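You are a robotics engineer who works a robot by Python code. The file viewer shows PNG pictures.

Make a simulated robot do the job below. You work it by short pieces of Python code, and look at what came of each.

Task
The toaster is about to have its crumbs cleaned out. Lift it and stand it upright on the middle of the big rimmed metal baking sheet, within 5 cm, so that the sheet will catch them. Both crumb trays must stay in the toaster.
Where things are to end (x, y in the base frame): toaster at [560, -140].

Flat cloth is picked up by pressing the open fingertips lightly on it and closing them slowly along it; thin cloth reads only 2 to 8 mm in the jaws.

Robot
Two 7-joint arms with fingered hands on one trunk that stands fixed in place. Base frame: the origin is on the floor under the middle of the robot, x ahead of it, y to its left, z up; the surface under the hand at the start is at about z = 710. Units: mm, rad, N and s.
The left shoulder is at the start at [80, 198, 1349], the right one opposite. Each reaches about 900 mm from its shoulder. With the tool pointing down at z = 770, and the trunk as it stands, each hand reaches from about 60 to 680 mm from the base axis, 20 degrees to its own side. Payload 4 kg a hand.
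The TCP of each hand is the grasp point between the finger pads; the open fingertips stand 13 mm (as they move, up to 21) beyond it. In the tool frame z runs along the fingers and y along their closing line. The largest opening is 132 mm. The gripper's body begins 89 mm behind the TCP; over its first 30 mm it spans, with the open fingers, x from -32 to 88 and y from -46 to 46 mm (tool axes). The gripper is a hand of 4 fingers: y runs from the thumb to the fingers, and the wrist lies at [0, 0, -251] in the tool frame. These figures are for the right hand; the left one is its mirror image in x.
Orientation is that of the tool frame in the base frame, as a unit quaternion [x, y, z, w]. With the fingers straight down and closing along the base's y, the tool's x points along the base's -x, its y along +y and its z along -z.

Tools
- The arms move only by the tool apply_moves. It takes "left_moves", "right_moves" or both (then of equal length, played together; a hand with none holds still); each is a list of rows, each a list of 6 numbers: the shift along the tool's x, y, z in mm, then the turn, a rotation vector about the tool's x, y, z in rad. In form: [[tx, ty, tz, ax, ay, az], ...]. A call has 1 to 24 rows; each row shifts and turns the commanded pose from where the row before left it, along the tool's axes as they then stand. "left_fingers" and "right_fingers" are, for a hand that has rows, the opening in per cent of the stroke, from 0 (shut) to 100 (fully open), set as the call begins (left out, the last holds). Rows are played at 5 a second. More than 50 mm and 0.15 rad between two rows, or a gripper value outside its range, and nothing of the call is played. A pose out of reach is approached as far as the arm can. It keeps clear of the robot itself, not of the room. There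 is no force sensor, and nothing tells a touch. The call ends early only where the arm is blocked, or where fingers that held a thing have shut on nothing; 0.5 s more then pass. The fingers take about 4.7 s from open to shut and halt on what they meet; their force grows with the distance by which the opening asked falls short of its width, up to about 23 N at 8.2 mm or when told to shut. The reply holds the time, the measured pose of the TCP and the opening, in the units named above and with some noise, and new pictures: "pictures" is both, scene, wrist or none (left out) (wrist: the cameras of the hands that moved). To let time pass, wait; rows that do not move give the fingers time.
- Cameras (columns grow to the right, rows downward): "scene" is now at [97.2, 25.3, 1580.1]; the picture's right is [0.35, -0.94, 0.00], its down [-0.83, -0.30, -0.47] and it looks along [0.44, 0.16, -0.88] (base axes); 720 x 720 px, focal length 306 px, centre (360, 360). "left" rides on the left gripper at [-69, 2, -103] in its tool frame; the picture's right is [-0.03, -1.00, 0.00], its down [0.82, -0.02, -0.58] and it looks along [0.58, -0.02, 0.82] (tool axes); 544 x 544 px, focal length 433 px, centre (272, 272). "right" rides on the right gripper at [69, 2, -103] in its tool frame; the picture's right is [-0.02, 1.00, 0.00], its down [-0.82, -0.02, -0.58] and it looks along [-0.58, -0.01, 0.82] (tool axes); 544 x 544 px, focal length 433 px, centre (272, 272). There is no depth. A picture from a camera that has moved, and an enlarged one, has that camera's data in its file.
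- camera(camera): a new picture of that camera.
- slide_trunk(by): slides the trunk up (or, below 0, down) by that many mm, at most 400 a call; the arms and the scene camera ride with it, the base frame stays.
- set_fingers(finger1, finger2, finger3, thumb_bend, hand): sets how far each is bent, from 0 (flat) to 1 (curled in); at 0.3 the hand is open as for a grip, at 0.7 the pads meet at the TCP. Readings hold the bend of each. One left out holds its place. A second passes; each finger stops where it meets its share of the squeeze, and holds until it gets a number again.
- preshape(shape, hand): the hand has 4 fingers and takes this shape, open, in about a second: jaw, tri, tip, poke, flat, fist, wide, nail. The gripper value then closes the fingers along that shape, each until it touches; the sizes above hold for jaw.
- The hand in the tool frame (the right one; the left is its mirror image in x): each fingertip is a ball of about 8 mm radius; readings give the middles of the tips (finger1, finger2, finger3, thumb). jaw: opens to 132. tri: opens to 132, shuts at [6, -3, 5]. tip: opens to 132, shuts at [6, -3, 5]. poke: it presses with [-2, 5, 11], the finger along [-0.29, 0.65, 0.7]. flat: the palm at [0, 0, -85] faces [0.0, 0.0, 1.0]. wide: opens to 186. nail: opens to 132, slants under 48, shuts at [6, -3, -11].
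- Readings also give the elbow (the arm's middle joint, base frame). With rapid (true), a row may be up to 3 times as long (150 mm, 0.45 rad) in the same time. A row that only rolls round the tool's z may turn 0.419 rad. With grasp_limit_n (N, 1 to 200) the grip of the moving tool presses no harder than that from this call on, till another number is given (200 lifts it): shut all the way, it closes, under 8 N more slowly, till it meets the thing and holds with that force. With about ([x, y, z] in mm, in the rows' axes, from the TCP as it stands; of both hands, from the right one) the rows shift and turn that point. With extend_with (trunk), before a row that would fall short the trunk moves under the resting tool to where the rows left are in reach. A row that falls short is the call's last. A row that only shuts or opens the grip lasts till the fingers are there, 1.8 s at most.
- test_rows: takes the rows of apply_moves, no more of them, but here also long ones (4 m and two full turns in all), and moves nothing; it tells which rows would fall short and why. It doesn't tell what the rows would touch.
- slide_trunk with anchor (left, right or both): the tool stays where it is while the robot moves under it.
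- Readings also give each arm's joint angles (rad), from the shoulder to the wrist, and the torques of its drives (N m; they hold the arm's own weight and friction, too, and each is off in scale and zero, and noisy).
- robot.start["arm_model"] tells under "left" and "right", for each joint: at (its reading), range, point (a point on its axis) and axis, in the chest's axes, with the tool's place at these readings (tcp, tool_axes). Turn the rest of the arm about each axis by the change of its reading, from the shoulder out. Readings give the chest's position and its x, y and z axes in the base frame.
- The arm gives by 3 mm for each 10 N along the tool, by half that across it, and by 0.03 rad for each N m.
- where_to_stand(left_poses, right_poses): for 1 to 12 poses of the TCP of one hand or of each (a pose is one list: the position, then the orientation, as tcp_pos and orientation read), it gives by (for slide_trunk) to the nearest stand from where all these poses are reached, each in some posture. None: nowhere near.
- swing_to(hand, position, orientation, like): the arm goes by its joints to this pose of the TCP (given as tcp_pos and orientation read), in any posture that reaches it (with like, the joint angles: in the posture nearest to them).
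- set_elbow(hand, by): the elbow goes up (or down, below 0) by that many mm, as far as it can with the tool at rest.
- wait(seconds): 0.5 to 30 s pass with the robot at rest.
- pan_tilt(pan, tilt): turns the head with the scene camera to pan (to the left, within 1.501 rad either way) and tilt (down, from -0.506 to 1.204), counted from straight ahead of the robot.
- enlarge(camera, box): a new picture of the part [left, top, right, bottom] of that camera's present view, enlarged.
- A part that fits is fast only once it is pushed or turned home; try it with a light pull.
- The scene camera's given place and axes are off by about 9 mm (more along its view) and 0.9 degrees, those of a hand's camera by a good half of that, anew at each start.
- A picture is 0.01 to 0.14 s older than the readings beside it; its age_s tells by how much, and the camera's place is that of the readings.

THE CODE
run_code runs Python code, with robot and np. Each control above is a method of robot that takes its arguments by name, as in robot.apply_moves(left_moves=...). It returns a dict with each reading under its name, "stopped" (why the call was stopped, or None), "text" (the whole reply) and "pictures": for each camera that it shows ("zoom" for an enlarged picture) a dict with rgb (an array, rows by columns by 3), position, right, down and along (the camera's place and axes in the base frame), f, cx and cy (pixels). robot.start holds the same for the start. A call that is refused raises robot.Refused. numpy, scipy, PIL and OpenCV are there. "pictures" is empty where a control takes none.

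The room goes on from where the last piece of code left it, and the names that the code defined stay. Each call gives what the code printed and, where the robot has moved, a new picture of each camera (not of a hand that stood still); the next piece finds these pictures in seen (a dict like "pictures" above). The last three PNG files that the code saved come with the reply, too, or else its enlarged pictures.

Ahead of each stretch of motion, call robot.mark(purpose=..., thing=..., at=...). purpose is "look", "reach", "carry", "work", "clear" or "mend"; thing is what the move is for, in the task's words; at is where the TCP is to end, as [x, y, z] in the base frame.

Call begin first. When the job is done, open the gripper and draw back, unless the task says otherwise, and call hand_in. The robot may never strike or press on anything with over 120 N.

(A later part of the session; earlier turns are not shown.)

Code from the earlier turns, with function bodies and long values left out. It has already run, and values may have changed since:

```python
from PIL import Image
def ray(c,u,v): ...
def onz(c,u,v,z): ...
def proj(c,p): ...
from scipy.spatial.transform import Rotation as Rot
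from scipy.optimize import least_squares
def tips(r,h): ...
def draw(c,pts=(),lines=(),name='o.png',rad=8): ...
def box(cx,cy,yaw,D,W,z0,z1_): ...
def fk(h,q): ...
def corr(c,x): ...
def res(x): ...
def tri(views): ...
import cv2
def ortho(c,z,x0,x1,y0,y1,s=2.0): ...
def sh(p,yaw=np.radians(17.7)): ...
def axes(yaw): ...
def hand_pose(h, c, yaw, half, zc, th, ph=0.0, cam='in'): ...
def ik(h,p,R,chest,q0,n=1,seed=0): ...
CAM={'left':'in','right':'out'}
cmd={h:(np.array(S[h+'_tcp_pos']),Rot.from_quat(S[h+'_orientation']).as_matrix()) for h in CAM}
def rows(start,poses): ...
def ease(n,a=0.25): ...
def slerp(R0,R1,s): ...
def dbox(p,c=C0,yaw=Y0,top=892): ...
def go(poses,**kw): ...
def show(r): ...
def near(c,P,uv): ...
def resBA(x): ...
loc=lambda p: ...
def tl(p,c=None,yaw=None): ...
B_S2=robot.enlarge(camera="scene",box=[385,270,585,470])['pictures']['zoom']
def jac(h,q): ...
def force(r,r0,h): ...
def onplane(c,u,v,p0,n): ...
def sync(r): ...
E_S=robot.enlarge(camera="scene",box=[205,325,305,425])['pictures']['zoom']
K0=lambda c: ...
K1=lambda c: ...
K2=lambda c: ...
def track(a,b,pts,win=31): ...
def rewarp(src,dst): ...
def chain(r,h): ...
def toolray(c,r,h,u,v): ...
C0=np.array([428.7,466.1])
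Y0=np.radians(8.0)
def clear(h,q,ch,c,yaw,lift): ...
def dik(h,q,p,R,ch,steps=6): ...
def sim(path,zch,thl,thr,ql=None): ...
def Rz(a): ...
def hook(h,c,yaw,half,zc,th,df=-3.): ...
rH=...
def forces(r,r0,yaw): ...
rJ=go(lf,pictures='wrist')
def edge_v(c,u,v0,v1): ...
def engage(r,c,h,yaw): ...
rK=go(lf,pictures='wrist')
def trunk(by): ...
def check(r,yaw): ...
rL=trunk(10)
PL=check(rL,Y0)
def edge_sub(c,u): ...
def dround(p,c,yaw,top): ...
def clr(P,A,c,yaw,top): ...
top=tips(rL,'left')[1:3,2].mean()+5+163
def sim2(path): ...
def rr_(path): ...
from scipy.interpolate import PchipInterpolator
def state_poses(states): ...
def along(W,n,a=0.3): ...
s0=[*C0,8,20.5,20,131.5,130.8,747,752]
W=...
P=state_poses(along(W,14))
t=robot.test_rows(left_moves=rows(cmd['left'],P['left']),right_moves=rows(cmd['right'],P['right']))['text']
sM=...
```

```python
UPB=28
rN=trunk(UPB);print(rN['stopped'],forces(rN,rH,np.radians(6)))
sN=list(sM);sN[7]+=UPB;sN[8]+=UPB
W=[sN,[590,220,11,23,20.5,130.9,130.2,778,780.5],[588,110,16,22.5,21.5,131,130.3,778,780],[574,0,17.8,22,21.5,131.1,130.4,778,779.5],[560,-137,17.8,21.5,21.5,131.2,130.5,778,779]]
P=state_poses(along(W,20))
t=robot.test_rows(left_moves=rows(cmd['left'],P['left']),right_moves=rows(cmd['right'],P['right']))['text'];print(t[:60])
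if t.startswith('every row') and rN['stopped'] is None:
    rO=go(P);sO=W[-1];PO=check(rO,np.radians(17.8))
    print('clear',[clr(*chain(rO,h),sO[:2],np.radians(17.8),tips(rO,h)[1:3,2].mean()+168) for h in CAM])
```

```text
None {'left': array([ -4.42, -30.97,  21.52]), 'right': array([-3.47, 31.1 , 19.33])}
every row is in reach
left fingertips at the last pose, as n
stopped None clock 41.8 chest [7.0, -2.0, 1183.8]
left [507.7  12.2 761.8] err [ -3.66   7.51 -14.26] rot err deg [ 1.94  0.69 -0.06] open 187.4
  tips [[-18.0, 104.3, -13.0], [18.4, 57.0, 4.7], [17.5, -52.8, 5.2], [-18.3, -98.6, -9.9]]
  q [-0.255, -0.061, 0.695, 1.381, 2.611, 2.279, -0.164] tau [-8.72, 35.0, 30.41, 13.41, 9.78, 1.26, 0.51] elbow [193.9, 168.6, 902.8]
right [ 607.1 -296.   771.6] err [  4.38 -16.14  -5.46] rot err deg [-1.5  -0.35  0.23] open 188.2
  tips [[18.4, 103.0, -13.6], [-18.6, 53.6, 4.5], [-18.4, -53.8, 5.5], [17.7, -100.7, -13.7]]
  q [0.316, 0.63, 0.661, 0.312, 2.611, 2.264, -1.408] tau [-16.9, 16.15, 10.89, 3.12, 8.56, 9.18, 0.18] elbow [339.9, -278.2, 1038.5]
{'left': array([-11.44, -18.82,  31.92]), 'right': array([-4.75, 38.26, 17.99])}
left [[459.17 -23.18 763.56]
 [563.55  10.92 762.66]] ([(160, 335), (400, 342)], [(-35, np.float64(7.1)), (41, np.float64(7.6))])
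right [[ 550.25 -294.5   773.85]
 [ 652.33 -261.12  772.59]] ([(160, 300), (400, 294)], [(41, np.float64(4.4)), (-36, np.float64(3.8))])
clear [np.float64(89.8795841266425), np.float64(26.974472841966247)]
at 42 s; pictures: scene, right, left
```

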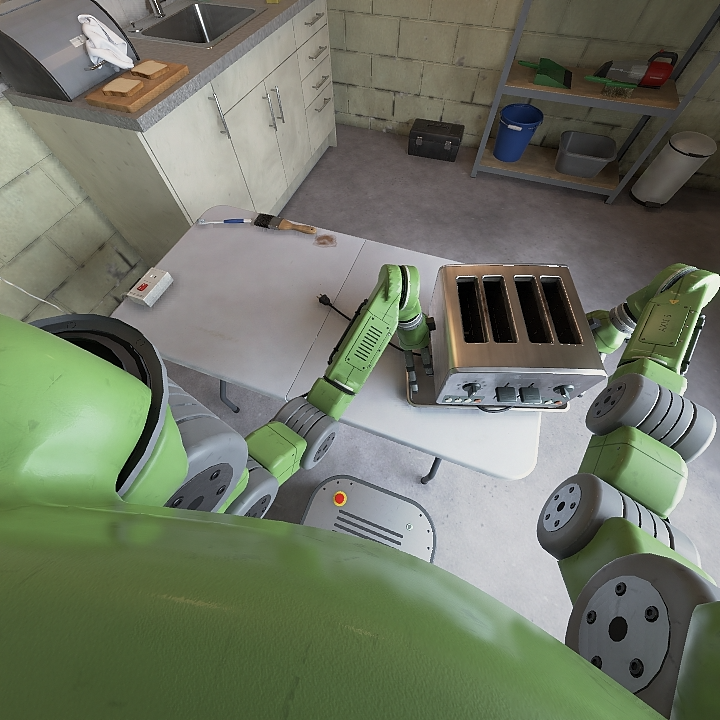

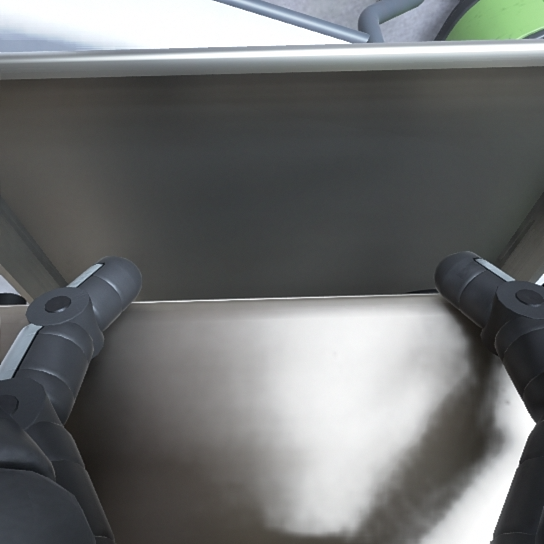

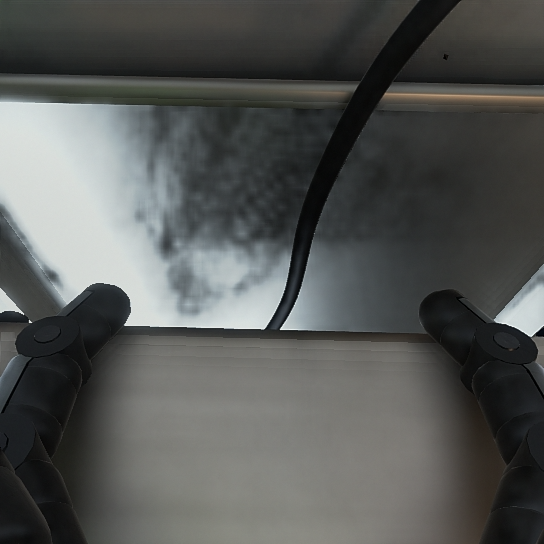

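```python
O_R=seen['right'];O_L=seen['left']
O_S=robot.enlarge(camera="scene",box=[390,230,620,460])['pictures']['zoom']
f1,n1=axes(np.radians(17.8));CS=np.array([559.4,-135.5])
sl=lambda p:tl(p,CS,np.radians(17.8))
for h in CAM: print(h,sl(tips(rO,h)))
ZR=727.
print('L rim outer',sl(np.array([onz(K2(O_L),u,v,ZR) for u,v in [(10,74),(530,86)]])),'inner',sl(np.array([onz(K2(O_L),u,v,ZR+1) for u,v in [(10,101),(530,112)]])))
print('R rim outer',sl(np.array([onz(K1(O_R),u,v,ZR) for u,v in [(10,54),(530,40)]])),'inner',sl(np.array([onz(K1(O_R),u,v,ZR+1) for u,v in [(10,80),(530,66)]])))
print('L floor edges',sl(np.array([onz(K2(O_L),u,v,711.5) for u,v in [(3,218),(62,303),(495,315),(541,256)]])))
print('R floor edges',sl(np.array([onz(K1(O_R),u,v,711.5) for u,v in [(3,197),(68,283),(500,265),(541,203)]])))
Bs=box(*CS,np.radians(17.8),269,389,ZR,ZR)+box(*CS,np.radians(17.8),237,356,711.5,711.5)
for c,K,nm in ((O_S,K0,'o1.png'),(O_R,K1,'o2.png'),(O_L,K2,'o3.png')):
    c=dict(c);c['rgb']=(255*(c['rgb']/255.)**0.75).astype(np.uint8);draw(K(c),[],Bs,nm)
```

```text
left [[-108.34  177.85  768.19]
 [ -61.09  137.58  763.56]
 [  48.71  138.14  762.66]
 [  94.55  176.88  764.93]]
right [[-106.54 -189.75  778.33]
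 [ -57.32 -148.59  773.85]
 [  50.08 -148.01  772.59]
 [  97.15 -188.31  778.2 ]]
L rim outer [[-75.37 193.16 727.  ]
 [ 59.17 193.9  727.  ]] inner [[-78.4  185.98 728.  ]
 [ 62.35 187.01 728.  ]]
R rim outer [[  74.5  -196.25  727.  ]
 [ -72.58 -196.87  727.  ]] inner [[  77.93 -189.    728.  ]
 [ -75.61 -189.76  728.  ]]
L floor edges [[-118.48  119.81  711.5 ]
 [-119.54   51.49  711.5 ]
 [ 118.49   49.66  711.5 ]
 [ 115.56  103.31  711.5 ]]
R floor edges [[ 120.29 -124.01  711.5 ]
 [ 120.03  -53.71  711.5 ]
 [-124.44  -63.73  711.5 ]
 [-122.61 -113.2   711.5 ]]
at 42 s; pictures: o1.png, o2.png, o3.png
```

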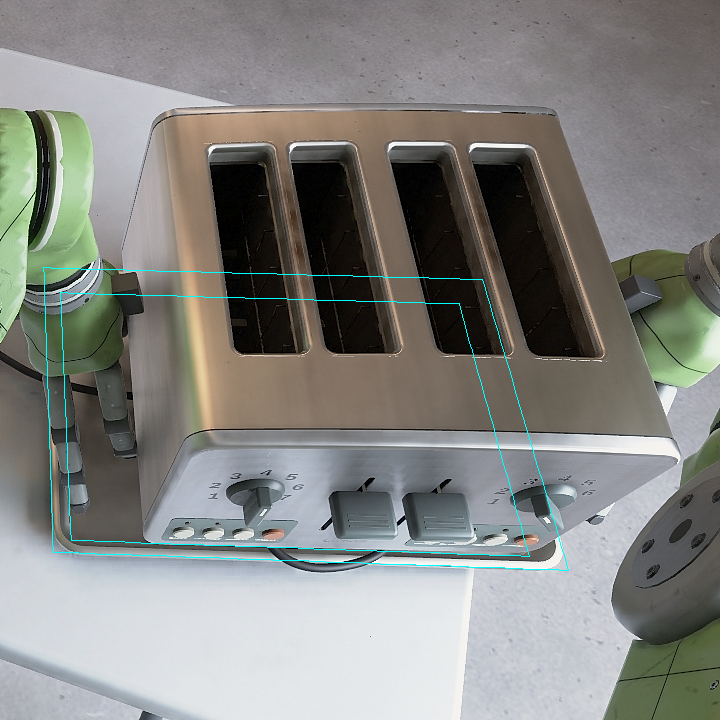

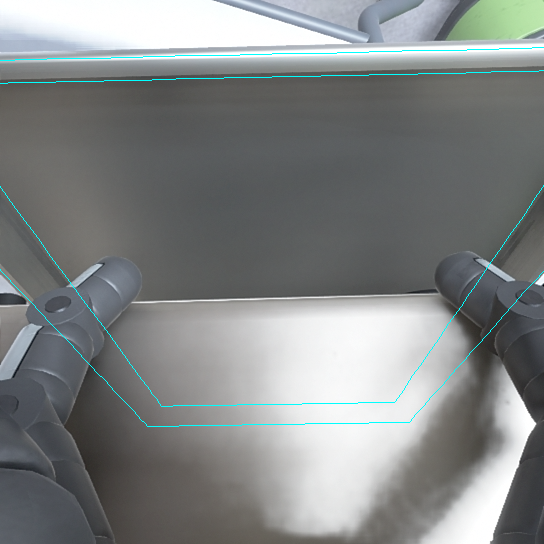

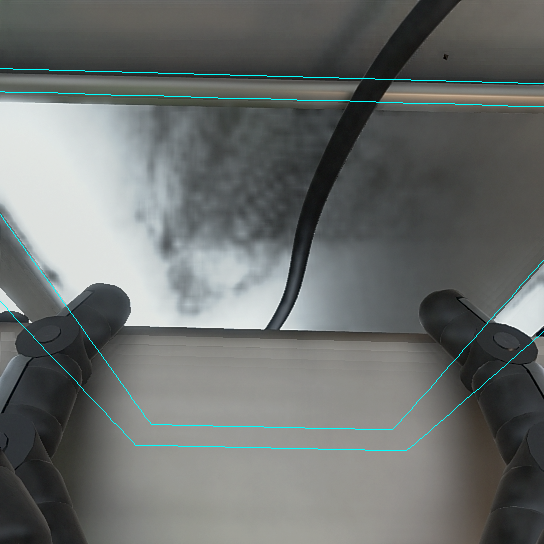

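```python
cP=np.array(sO[:2])+26.5*n1[:2]+1.5*f1[:2]
sP=[*cP,17.7,21.5,21.5,131.2,130.5,738.5,729.5]
a=np.array(sO,float);b=np.array(sP,float);st=[]
for sx,sz in [(.08,.02),(.28,.10),(.54,.23),(.78,.39),(.94,.55),(1,.69),(1,.80),(1,.89),(1,.97),(1,1.05),(1,1.13)]:
    s=a+(b-a)*sx;s[7]=a[7]-39.5*sz;s[8]=a[8]-39.5*sz-10*sx;st.append(s)
P=state_poses(st)
t=robot.test_rows(left_moves=rows(cmd['left'],P['left']),right_moves=rows(cmd['right'],P['right']))['text'];print(t[:60])
if t.startswith('every row'):
    robot.mark(purpose="carry",thing="toaster",at=[float(v) for v in P['right'][-1][0]])
    rP=go(P);sP=st[-1];PP=check(rP,np.radians(17.8))
    for h in CAM: print(h,sl(tips(rP,h)))
```

```text
every row is in reach
left fingertips at the last pose, as n
stopped None clock 44.5 chest [2.8, -0.6, 1184.0]
left [499.1  35.8 726.4] err [-5.83  5.33 -5.02] rot err deg [0.49 0.94 0.35] open 187.4
  tips [[-18.0, 104.3, -13.0], [18.0, 57.0, 4.3], [18.5, -52.0, 5.0], [-18.3, -98.6, -9.9]]
  q [-0.188, -0.089, 0.621, 1.393, 2.714, 2.162, -0.162] tau [-8.29, 22.57, 20.18, 8.65, 7.65, 0.68, -0.05] elbow [181.3, 178.3, 889.1]
right [ 598.9 -271.9  726.6] err [  3.11 -17.66   4.18] rot err deg [-1.15  0.51 -0.35] open 188.2
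  tips [[18.4, 103.0, -13.6], [-17.9, 54.9, 1.5], [-18.4, -53.8, 5.5], [17.7, -100.7, -13.7]]
  q [0.281, 0.62, 0.543, 0.358, 2.693, 2.147, -1.309] tau [-15.89, 8.28, 4.3, -0.59, 7.29, 6.74, -0.42] elbow [336.6, -272.3, 1015.7]
{'left': array([-17.75, -10.78,  17.89]), 'right': array([-4.32, 35.76,  2.5 ])}
left [[450.63   0.69 729.5 ]
 [554.47  33.79 727.6 ]] ([(160, 260), (400, 345)], [(-38, np.float64(-22.6)), (44, np.float64(7.2))])
right [[ 541.42 -271.74  732.28]
 [ 644.56 -237.57  727.13]] ([(160, 302), (400, 305)], [(41, np.float64(3.3)), (-34, np.float64(7.7))])
left [[-109.36  202.5   733.54]
 [ -61.93  162.92  729.5 ]
 [  47.06  162.69  727.6 ]
 [  93.49  202.6   727.89]]
right [[-107.16 -163.13  734.36]
 [ -58.77 -124.22  732.28]
 [  49.88 -123.22  727.13]
 [  96.52 -164.13  731.75]]
at 45 s; pictures: scene, right, left
```

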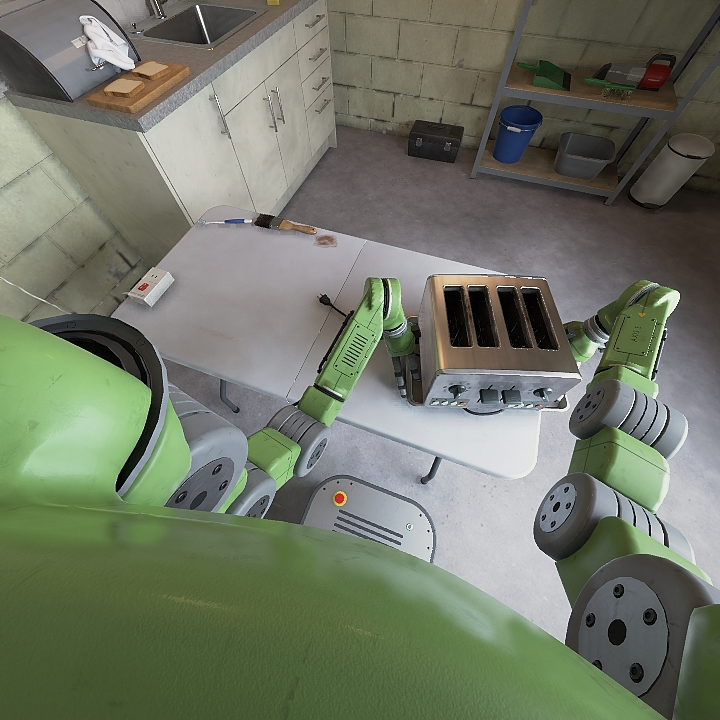

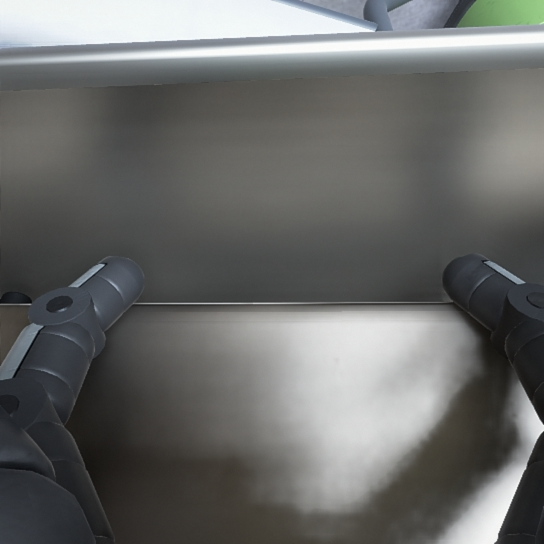

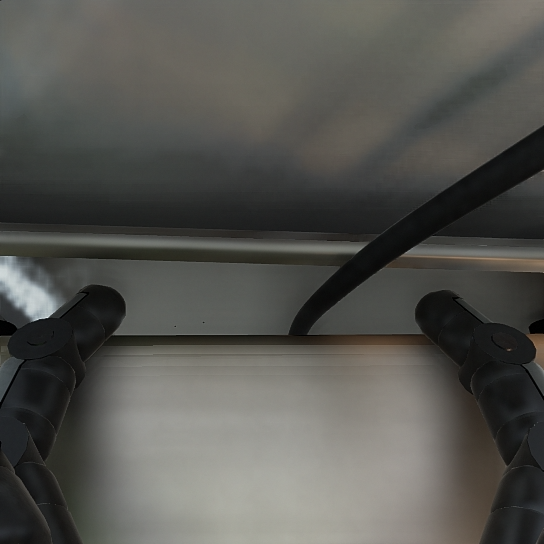

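```python
P_R=seen['right'];P_L=seen['left']
P_S=robot.enlarge(camera="scene",box=[390,230,620,460])['pictures']['zoom']
P_S2=robot.enlarge(camera="scene",box=[440,360,540,460])['pictures']['zoom']
Image.fromarray((255*(P_S['rgb']/255.)**0.8).astype(np.uint8)).save('o1.png');Image.fromarray((255*(P_S2['rgb']/255.)**0.7).astype(np.uint8)).save('o2.png')
c3=np.array([*CS,0])
print('L edge',sl(np.array([onplane(K2(P_L),u,v,c3+n1*158,n1) for u,v in [(115,336),(420,335)]])))
print('R edge',sl(np.array([onplane(K1(P_R),u,v,c3-n1*118.8,n1) for u,v in [(5,304),(140,302),(450,305)]])))
print('L rim outer',sl(np.array([onz(K2(P_L),u,v,ZR) for u,v in [(10,224),(530,239)]])),'R',sl(np.array([onz(K1(P_R),u,v,ZR) for u,v in [(10,47),(530,25)]])))
```

```text
L edge [[-54.93 158.   736.13]
 [ 43.09 158.   732.06]]
R edge [[  86.62 -118.8   731.62]
 [  43.18 -118.8   732.79]
 [ -53.63 -118.8   738.09]]
L rim outer [[-71.2  200.98 727.  ]
 [ 57.18 202.66 727.  ]] R [[  44.1  -197.83  727.  ]
 [ -45.21 -197.79  727.  ]]
at 48 s; pictures: o1.png, o2.png
```

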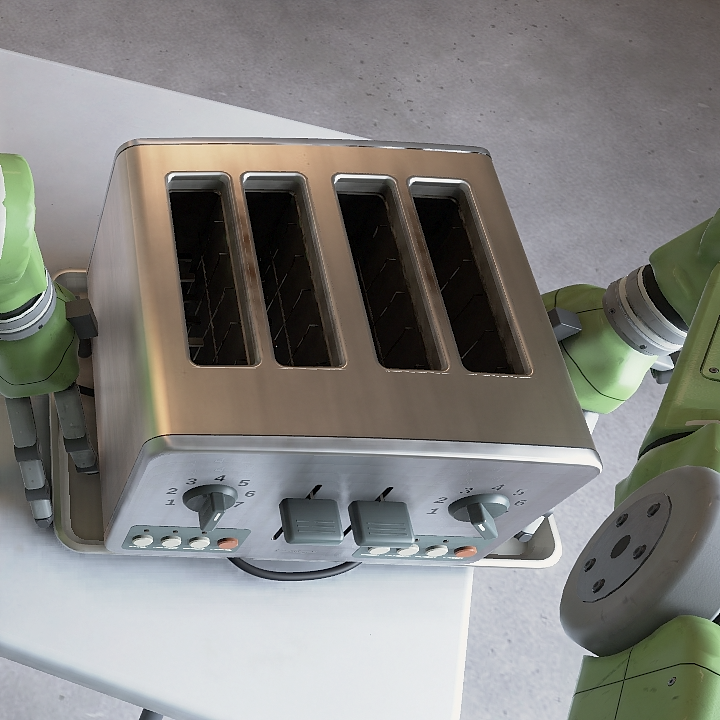

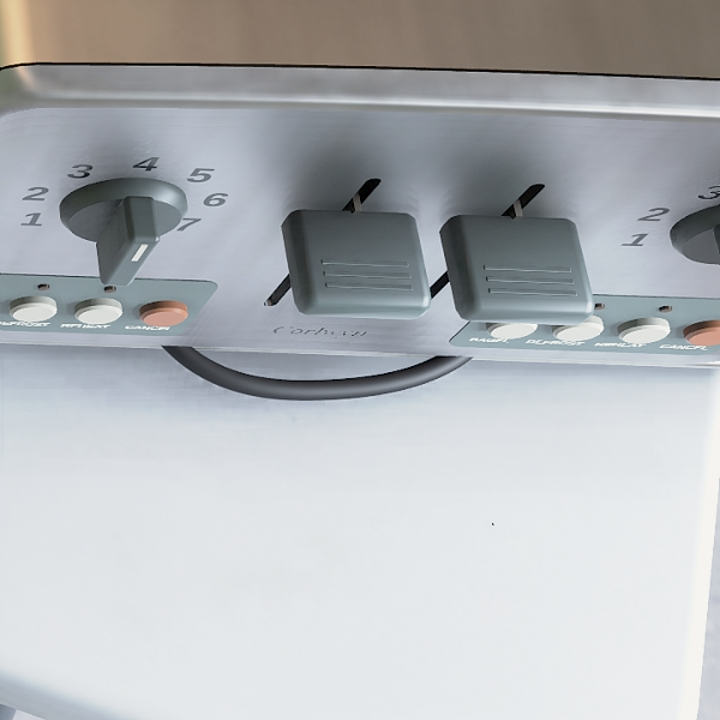

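```python
for z in (715,725,735,745,755): print(z,'O',sl(onz(K0(O_S),325,568,z)),'P',sl(onz(K0(P_S),297,577,z)),'sliver',sl(onz(K1(O_R),425,291,z)),'start',tl(onz(K0(E_S),300,458,z)))
print('front bottom edge P',sl(np.array([onz(K0(P_S),u,v,740.5) for u,v in [(120,555),(470,567)]])),'O',sl(np.array([onz(K0(O_S),u,v,z) for u,v,z in [(160,543,767),(520,548,776)]])))
Q_R=robot.camera(camera='right')['pictures']['right'];Q_L=robot.camera(camera='left')['pictures']['left']
for nm,a,b in (('R',PP['right'],Q_R),('L',PP['left'],Q_L)): print(nm,a['position'],b['position'])
print([edge_sub(c,u) for c in (PP['right'],P_R,Q_R) for u in (160,400)])
g=lambda c,p=.55:(255*(c['rgb']/255.)**p).astype(np.uint8)
Image.fromarray(np.vstack([np.hstack([g(PP['left'])[180:400],g(PP['right'])[180:400]]),np.hstack([g(Q_L)[180:400],g(Q_R)[180:400]])])).save('o1.png')
Image.fromarray(g(O_S,.8)[480:620,200:460]).resize((1040,560),Image.BICUBIC).save('o2.png')
```

```text
715 O [[-135.29  -16.42  715.  ]] P [[-144.6     6.83  715.  ]] sliver [[-87.83 -43.32 715.  ]] start [[-152.26  -33.7   715.  ]]
725 O [[-138.81  -12.14  725.  ]] P [[-148.04   10.82  725.  ]] sliver [[-81.24 -59.68 725.  ]] start [[-155.54  -38.56  725.  ]]
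735 O [[-142.33   -7.86  735.  ]] P [[-151.49   14.81  735.  ]] sliver [[-74.65 -76.04 735.  ]] start [[-158.81  -43.41  735.  ]]
745 O [[-145.85   -3.57  745.  ]] P [[-154.93   18.8   745.  ]] sliver [[-68.06 -92.4  745.  ]] start [[-162.09  -48.27  745.  ]]
755 O [[-149.37    0.71  755.  ]] P [[-158.37   22.79  755.  ]] sliver [[ -61.47 -108.75  755.  ]] start [[-165.37  -53.13  755.  ]]
front bottom edge P [[-141.09  147.28  740.5 ]
 [-140.72 -112.81  740.5 ]] O [[-138.96  122.17  767.  ]
 [-136.69 -131.01  776.  ]]
R [ 628.3 -369.8  798. ] [ 628.4 -369.8  798. ]
L [467.  132.8 797.8] [466.5 131.1 797.8]
[301.74, 305.19, 301.75, 305.22, 301.73, 305.2]
at 52 s; pictures: o1.png, o2.png
```

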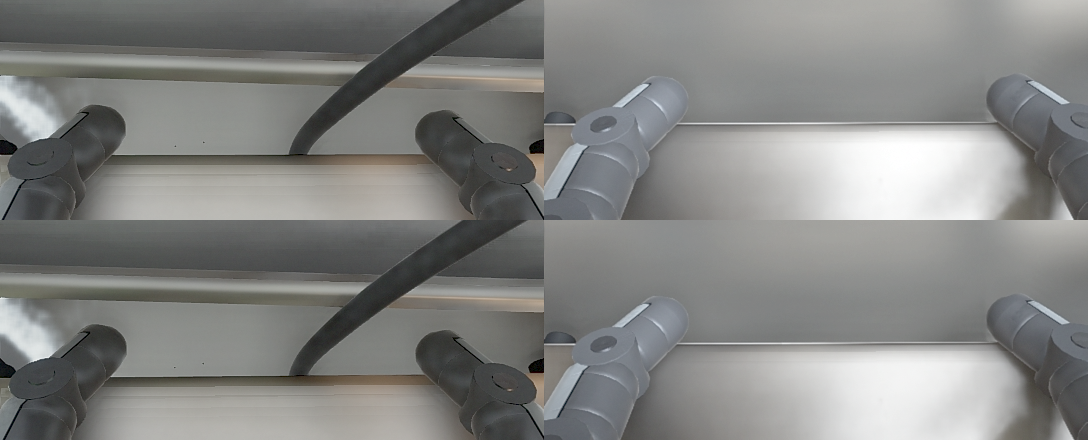

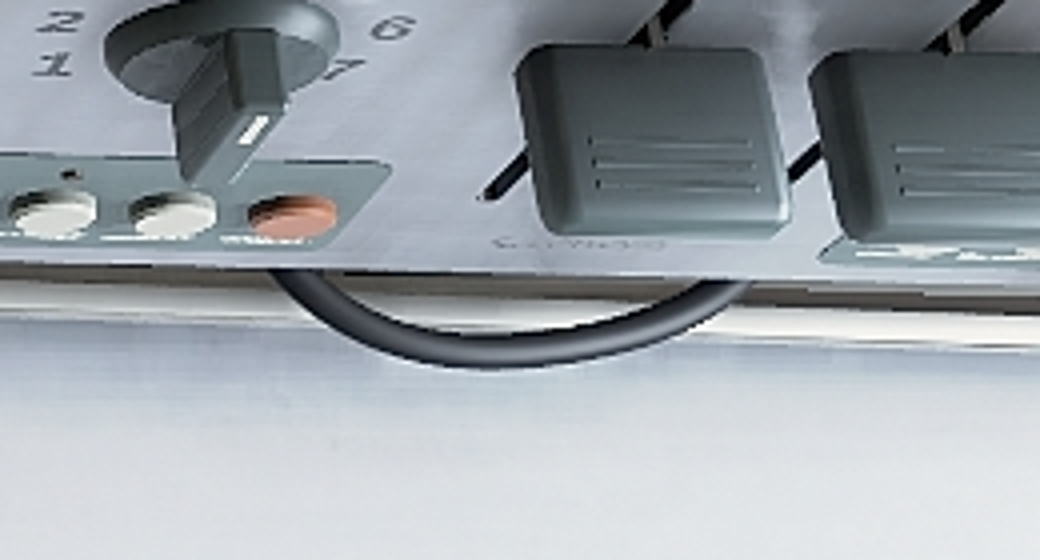

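```python
a=np.array(sP,float);st=[]
for sz,df in [(.07,0),(.22,0),(.44,0),(.68,0),(.88,2),(1,8),(1,18),(1,30),(1,40),(1,46),(1,46),(1,42),(1,35),(1,27),(1,19),(.97,12),(.9,7),(.8,4),(.72,3)]:
    s=a.copy();s[:2]+=f1[:2]*df+n1[:2]*1.0*min(1,len(st)/5);s[7]+=(768-a[7])*sz;s[8]+=(759-a[8])*sz;st.append(s)
P=state_poses(st)
t=robot.test_rows(left_moves=rows(cmd['left'],P['left']),right_moves=rows(cmd['right'],P['right']))['text'];print(t[:60])
if t.startswith('every row'):
    robot.mark(purpose="mend",thing="toaster",at=[float(v) for v in cmd['right'][0]])
    rQ=go(P);sQ=st[-1];PQ=check(rQ,np.radians(17.8))
    for h in CAM: print(h,sl(tips(rQ,h)))
    Q_S=robot.enlarge(camera="scene",box=[400,320,580,500])['pictures']['zoom'];Image.fromarray(g(Q_S,.8)).save('o1.png')
```

```text
every row is in reach
left fingertips at the last pose, as n
stopped None clock 60.2 chest [7.4, -1.6, 1183.0]
left [503.2  39.9 743.4] err [ -4.28   7.56 -12.96] rot err deg [1.66 0.34 0.18] open 187.3
  tips [[-18.0, 104.3, -13.0], [18.9, 54.5, 4.2], [18.1, -52.9, 4.9], [-18.3, -98.6, -9.9]]
  q [-0.194, -0.126, 0.712, 1.382, 2.656, 2.224, -0.194] tau [-9.12, 31.29, 28.53, 12.81, 10.06, 1.57, 0.31] elbow [179.8, 181.7, 897.7]
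right [ 602.1 -269.5  741.2] err [  3.75 -17.12  -6.16] rot err deg [-1.39 -0.06 -0.21] open 188.2
  tips [[18.4, 103.0, -13.6], [-17.9, 54.0, 4.3], [-18.5, -54.7, 5.5], [17.7, -100.7, -13.7]]
  q [0.272, 0.571, 0.593, 0.436, 2.632, 2.243, -1.346] tau [-16.6, 16.42, 11.58, 4.06, 8.98, 9.04, -0.1] elbow [329.4, -266.7, 1010.6]
{'left': array([-15.87, -16.38,  31.61]), 'right': array([-4.53, 37.14, 19.15])}
left [[457.22   4.89 745.68]
 [559.28  38.35 745.1 ]] ([(160, 341), (400, 342)], [(-36, np.float64(9.6)), (40, np.float64(8.2))])
right [[ 545.11 -268.28  743.67]
 [ 648.49 -234.69  742.06]] ([(160, 305), (400, 300)], [(40, np.float64(8.1)), (-34, np.float64(8.8))])
left [[-104.24  205.39  749.19]
 [ -54.37  164.91  745.68]
 [  53.03  165.56  745.1 ]
 [  98.67  204.88  746.83]]
right [[-103.38 -162.04  748.28]
 [ -54.19 -122.06  743.67]
 [  54.5  -121.67  742.06]
 [ 100.32 -162.52  747.32]]
at 60 s; pictures: scene, right, left, o1.png
```

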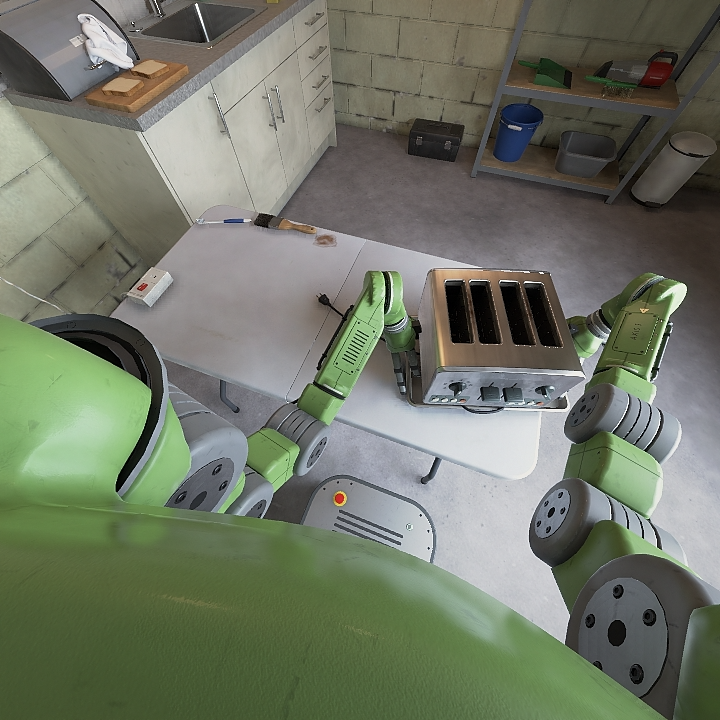

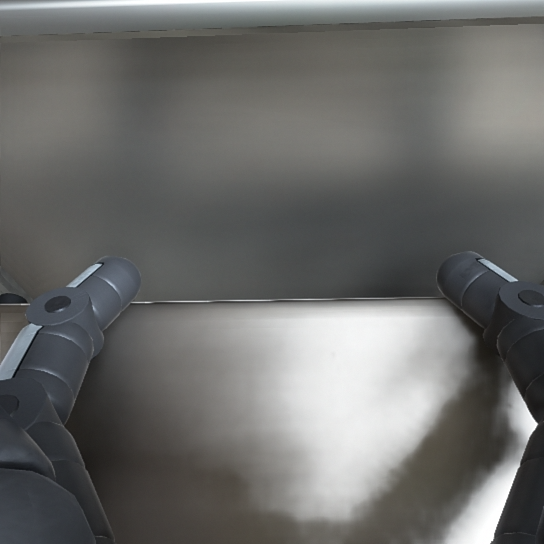

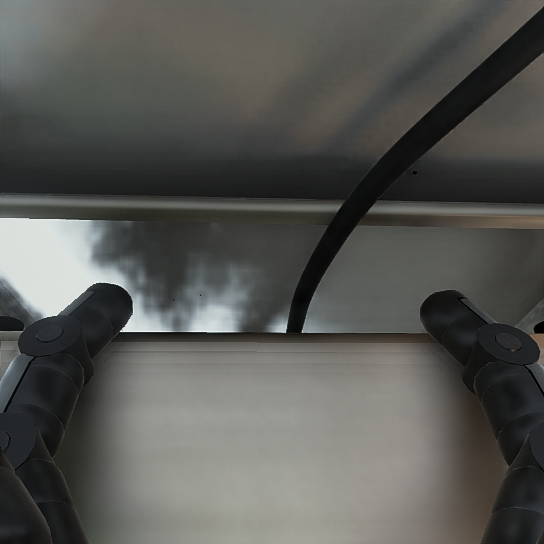

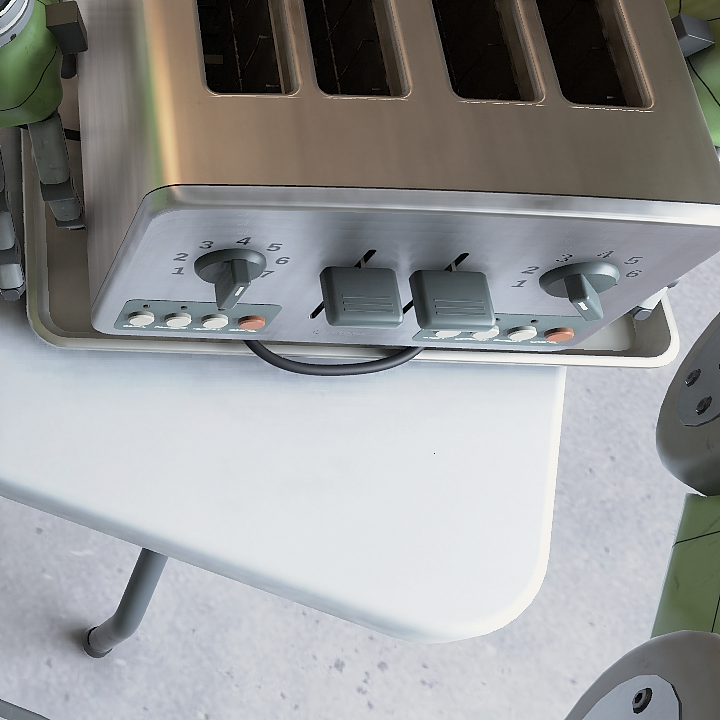

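```python
a=np.array(sQ,float);st=[]
for sz in (.1,.3,.52,.72,.88,1):
    s=a.copy();s[:2]-=f1[:2]*2*min(1,2*sz);s[7]+=(729-a[7])*sz;s[8]+=(727-a[8])*sz;st.append(s)
P=state_poses(st)
robot.mark(purpose="carry",thing="toaster",at=[float(v) for v in P['right'][-1][0]])
rR=go(P);sR=st[-1];show(rR)
TT={h:sl(tips(rR,h)) for h in CAM};print(TT)
zl,zr=TT['left'][1:3,2].mean(),TT['right'][1:3,2].mean()
if rR['stopped'] is None and zl>sR[7]-6 and zr>sR[8]-2 and max(zl,zr)<733:
    nc=(TT['left'][1:3,1].mean()+TT['right'][1:3,1].mean())/2
    b=np.array(sR);b[:2]+=n1[:2]*(nc-sl([*sR[:2],0])[0,1]);b[5]=b[6]=148;b[7]=zl;b[8]=zr
    P=state_poses([sR+(b-sR)*s for s in (.15,.35,.55,.72,.86,1)])
    robot.mark(purpose="clear",thing="toaster",at=[float(v) for v in P['right'][-1][0]])
    rS=go(P);sS=b;show(rS)
    for h in CAM: print(h,sl(tips(rS,h)))
    S_S=robot.enlarge(camera="scene",box=[390,230,620,460])['pictures']['zoom'];Image.fromarray(g(S_S,.8)).save('o1.png')
```

```text
stopped None clock 62.0 chest [3.6, -0.8, 1184.5]
left [501.6  37.1 722. ] err [-3.98  5.37 -5.06] rot err deg [0.44 0.11 0.43] open 187.4
  tips [[-18.0, 104.3, -13.0], [18.9, 54.5, 4.2], [17.2, -54.8, 3.7], [-18.3, -98.6, -9.9]]
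  q [-0.188, -0.112, 0.646, 1.374, 2.735, 2.121, -0.147] tau [-7.82, 21.67, 20.09, 8.76, 7.68, 0.77, 0.02] elbow [177.1, 179.6, 890.0]
right [ 601.2 -269.9  727. ] err [  4.76 -16.91   1.94] rot err deg [-0.95  0.36 -0.29] open 188.2
  tips [[17.4, 101.8, -13.3], [-18.0, 56.7, 3.0], [-17.3, -53.4, 4.6], [17.7, -100.7, -13.7]]
  q [0.276, 0.62, 0.506, 0.424, 2.677, 2.18, -1.316] tau [-16.57, 8.82, 4.8, 0.11, 7.45, 6.68, -0.28] elbow [334.2, -272.7, 1007.2]
{'left': array([[-106.69,  202.87,  727.62],
       [ -56.66,  162.55,  724.84],
       [  52.63,  164.94,  724.75],
       [  96.21,  203.21,  724.71]]), 'right': array([[-103.15, -161.01,  734.41],
       [ -57.82, -122.45,  731.18],
       [  52.25, -123.31,  728.23],
       [  99.33, -162.85,  732.45]])}
stopped None clock 64.3 chest [3.0, -0.5, 1184.1]
left [500.6  38.2 723. ] err [-1.54 -4.33  0.15] rot err deg [ 0.07 -0.08  0.12] open 187.3
  tips [[-18.0, 104.3, -13.0], [17.4, 53.2, 5.4], [17.7, -53.0, 5.5], [-18.3, -98.6, -9.9]]
  q [-0.178, -0.115, 0.649, 1.374, 2.742, 2.124, -0.164] tau [0.26, 11.2, 11.65, 4.58, 0.43, -0.02, 0.05] elbow [177.9, 181.0, 891.9]
right [ 604.3 -274.7  727.4] err [ 0.87  0.15 -0.36] rot err deg [0.05 0.44 0.11] open 188.2
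  tips [[18.7, 102.7, -13.4], [-17.4, 55.1, 4.4], [-18.0, -53.2, 4.8], [17.7, -100.7, -13.7]]
  q [0.29, 0.681, 0.447, 0.393, 2.702, 2.157, -1.332] tau [-0.16, 18.1, 11.37, 5.86, 0.32, 0.32, -0.06] elbow [344.8, -277.1, 1012.7]
left [[-107.2   204.83  728.33]
 [ -56.08  165.17  724.25]
 [  50.12  164.89  724.45]
 [  95.7   204.05  725.69]]
right [[-102.46 -168.6   733.67]
 [ -54.89 -128.48  730.13]
 [  53.41 -127.75  729.22]
 [ 100.94 -167.76  732.88]]
at 64 s; pictures: scene, right, left, o1.png
```

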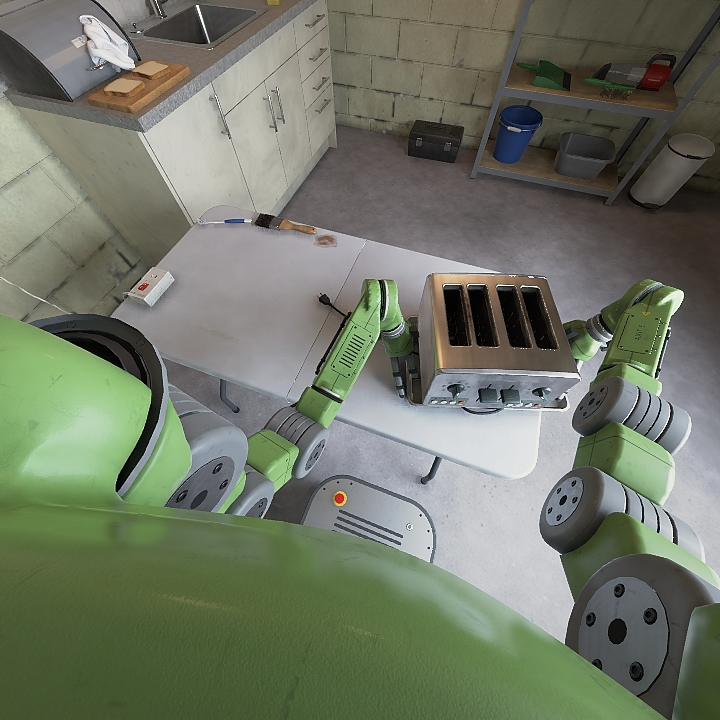

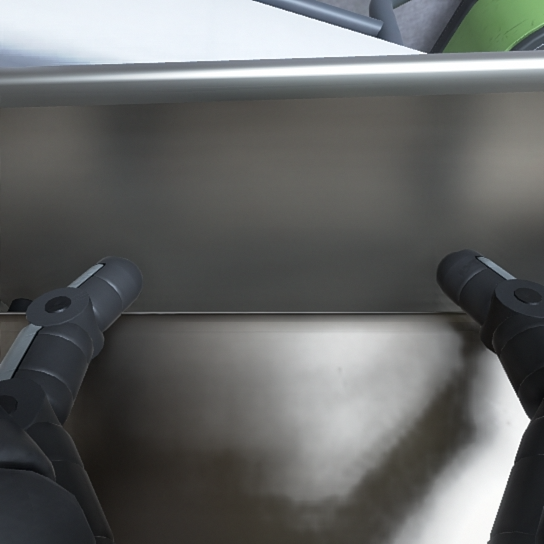

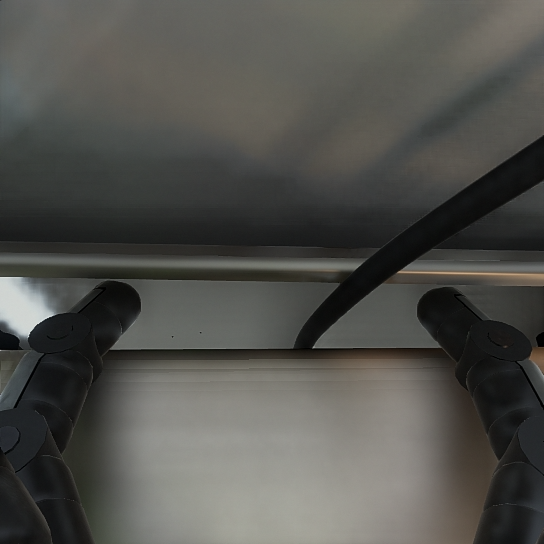

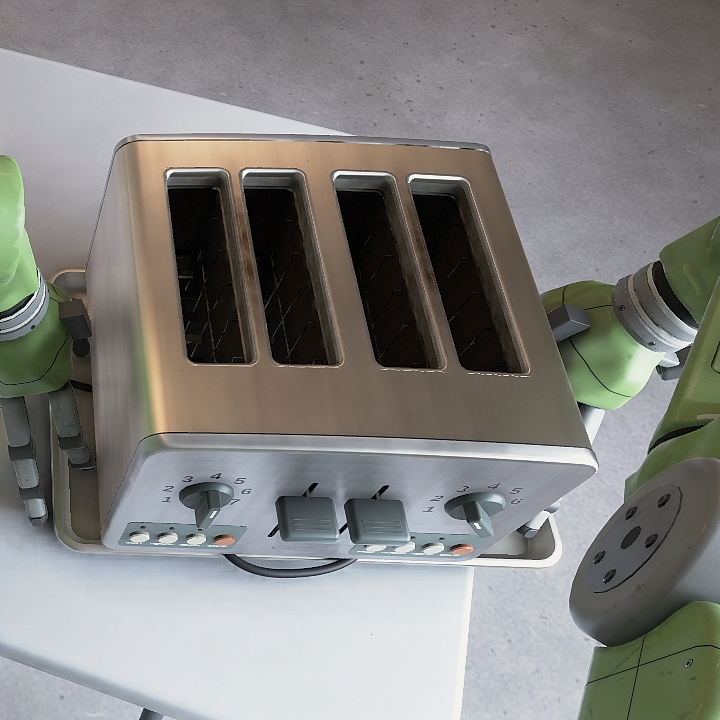

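```python
prof=[(2.5,1.5),(5.5,7),(10,18),(17,36),(26,60),(37,88),(48,114),(58,136),(65,151),(69,158)]
P={h:[] for h in CAM}
for o,z in prof:
    s=z/158;c=sS[:2];y=np.radians(sS[2])
    P['left'].append(hook('left',c,y,148+o+25*s*s,sS[7]+z,np.radians(21.5-6*s),-3+70*s*s))
    P['right'].append(hook('right',c,y,148+o,sS[8]+z,np.radians(21.5-9*s),-3))
t=robot.test_rows(left_moves=rows(cmd['left'],P['left']),right_moves=rows(cmd['right'],P['right']))['text'];print(t[:60])
if t.startswith('every row'):
    robot.mark(purpose="clear",thing="toaster",at=[float(v) for v in P['right'][-1][0]])
    rT=go(P,left_fingers=100,right_fingers=100);show(rT)
    T_S=robot.enlarge(camera="scene",box=[390,230,620,460])['pictures']['zoom'];Image.fromarray(g(T_S,.8)).save('o1.png')
```

```text
every row is in reach
left fingertips at the last pose, as n
stopped None clock 71.1 chest [3.5, -0.7, 1188.6]
left [539.8 149.1 875.7] err [-0.41 -4.36 -7.1 ] rot err deg [ 0.38 -0.03 -0.29] open 184.5
  tips [[-17.8, 100.8, -12.2], [18.4, 102.9, -11.6], [18.0, -101.2, -12.4], [-18.1, -101.2, -13.9]]
  q [0.033, -0.061, 1.236, 0.955, 2.222, 2.765, -0.792] tau [0.88, 15.98, 16.22, 5.57, 0.51, 0.1, 0.03] elbow [239.6, 204.9, 991.1]
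right [ 626.3 -342.7  888.4] err [ 1.87 -2.04 -0.29] rot err deg [ 0.19  0.31 -0.08] open 186.0
  tips [[18.0, 102.0, -12.0], [-18.4, 102.0, -13.1], [-16.9, -101.2, -12.6], [17.7, -100.7, -13.7]]
  q [0.339, 0.787, 0.716, 0.318, 2.314, 2.541, -1.604] tau [-0.14, 19.52, 11.97, 5.95, 0.14, 0.15, -0.05] elbow [353.2, -292.5, 1093.5]
at 71 s; pictures: scene, right, left, o1.png
```

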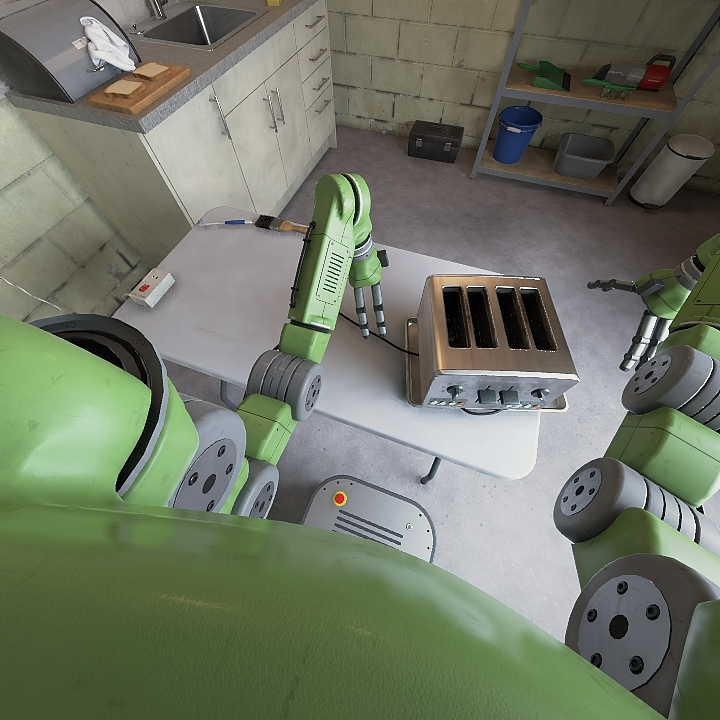

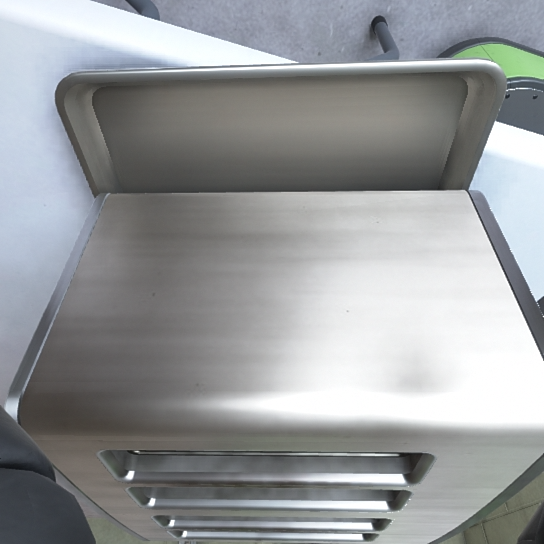

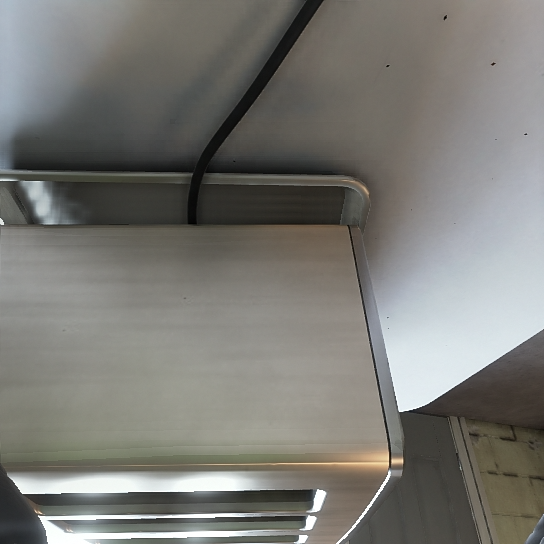

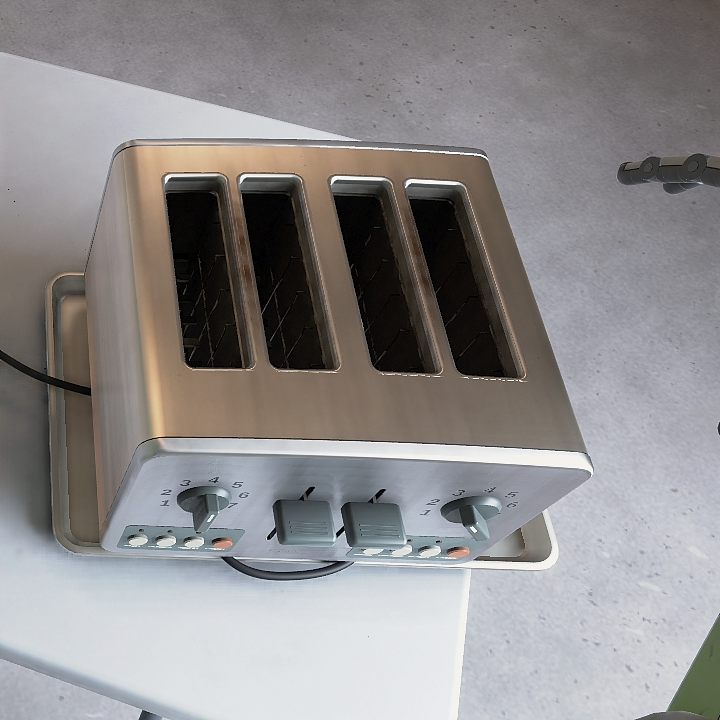

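```python
U_S=robot.enlarge(camera="scene",box=[390,230,620,460])['pictures']['zoom']
pp=[(163,175),(466,182),(526,379),(185,368),(137,542),(458,552),(52,275),(552,562)]
print('drift px',track(T_S,U_S,pp)-pp)
TR_,TL_=seen['right'],seen['left']
ob=[(K0(U_S),1,1,(161,171)),(K0(U_S),1,-1,(466,180)),(K0(U_S),-1,-1,(529,382)),(K0(U_S),-1,1,(184,370)),(K1(TR_),1,-1,(95,449)),(K1(TR_),-1,-1,(438,451)),(K2(TL_),1,1,(329,488))]
def rs(x): return np.concatenate([proj(c,x[:3]+Rot.from_euler('ZYX',x[3:]).apply([9.5+84*i,109*j,83]))-uv for c,i,j,uv in ob])
s=least_squares(rs,[555,-115,815,.31,0,0],x_scale=[1,1,1,.01,.01,.01])
print('centre',s.x[:3],'yaw,pitch,roll',np.degrees(s.x[3:]),'off target',np.linalg.norm(s.x[:2]-[560,-140]),'rms',s.fun.std())
V=robot.enlarge(camera="scene",box=[100,170,400,470])['pictures']['zoom'];Image.fromarray(V['rgb']).save('o1.png')
V2=robot.enlarge(camera="left",box=[270,150,470,350])['pictures']['zoom'];Image.fromarray(g(V2,.7)).save('o2.png')
```

```text
drift px [[-0.01 -0.02]
 [-0.03 -0.01]
 [ 0.05 -0.03]
 [ 0.02 -0.03]
 [-0.01 -0.03]
 [ 0.01 -0.05]
 [-0.03  0.01]
 [-0.05 -0.04]]
centre [ 554.84 -113.61  818.05] yaw,pitch,roll [17.25  1.09  0.01] off target 26.89024297675974 rms 1.299444998515021
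at 75 s; pictures: o1.png, o2.png
```

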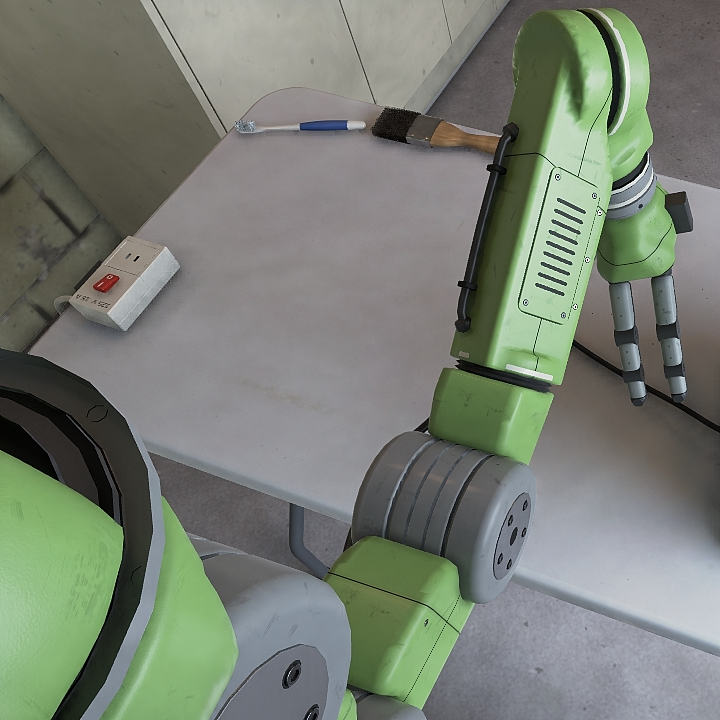

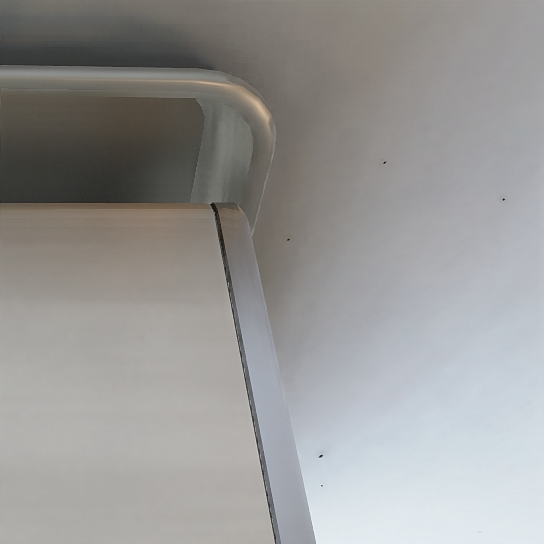

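```python
nc=sl([554.8,-113.6,0])[0];print(nc)
print('L edge',sl(np.array([onplane(K2(TL_),u,v,c3+n1*160.5,n1) for u,v in [(5,225),(347,225)]])))
print('R edge',sl(np.array([onplane(K1(TR_),u,v,c3-n1*116.3,n1) for u,v in [(108,193),(467,191)]])))
print('rim corner',[(sl(p),e) for p,e in [tri([(K2(TL_),363,184),(K0(U_S),52,277),(K0(B_S2),81,175)]),tri([(K1(TR_),499,65),(K0(U_S),554,565),(K0(B_S2),659,506)])]])
print('floor corner',[(sl(p),e) for p,e in [tri([(K1(TR_),465,82),(K0(B_S2),622,494)]),tri([(K1(TR_),94,90),(K0(B_S2),545,212)])]])
```

```text
[ 2.31 22.26  0.  ]
L edge [[-115.1   160.5   743.79]
 [ 120.59  160.5   736.22]]
R edge [[ 119.47 -116.3   734.9 ]
 [-124.59 -116.3   743.86]]
rim corner [(array([[128.65, 187.67, 725.43]]), [array([0.68, 0.81]), array([-0.11,  0.34]), array([-0.36,  0.44])]), (array([[-127.58, -190.83,  722.91]]), [array([ 2.25, -1.22]), array([ 0.22, -0.85]), array([-1.88, -0.36])])]
floor corner [(array([[-115.47, -176.1 ,  712.08]]), [array([ 1.23, -0.66]), array([-0.95, -0.91])]), (array([[ 115.44, -177.6 ,  712.13]]), [array([-1.42,  0.72]), array([0.23, 1.1 ])])]
at 75 s; pictures: none, as the robot has not moved
```

Request:
hand_in()

```text
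Handed in.
```

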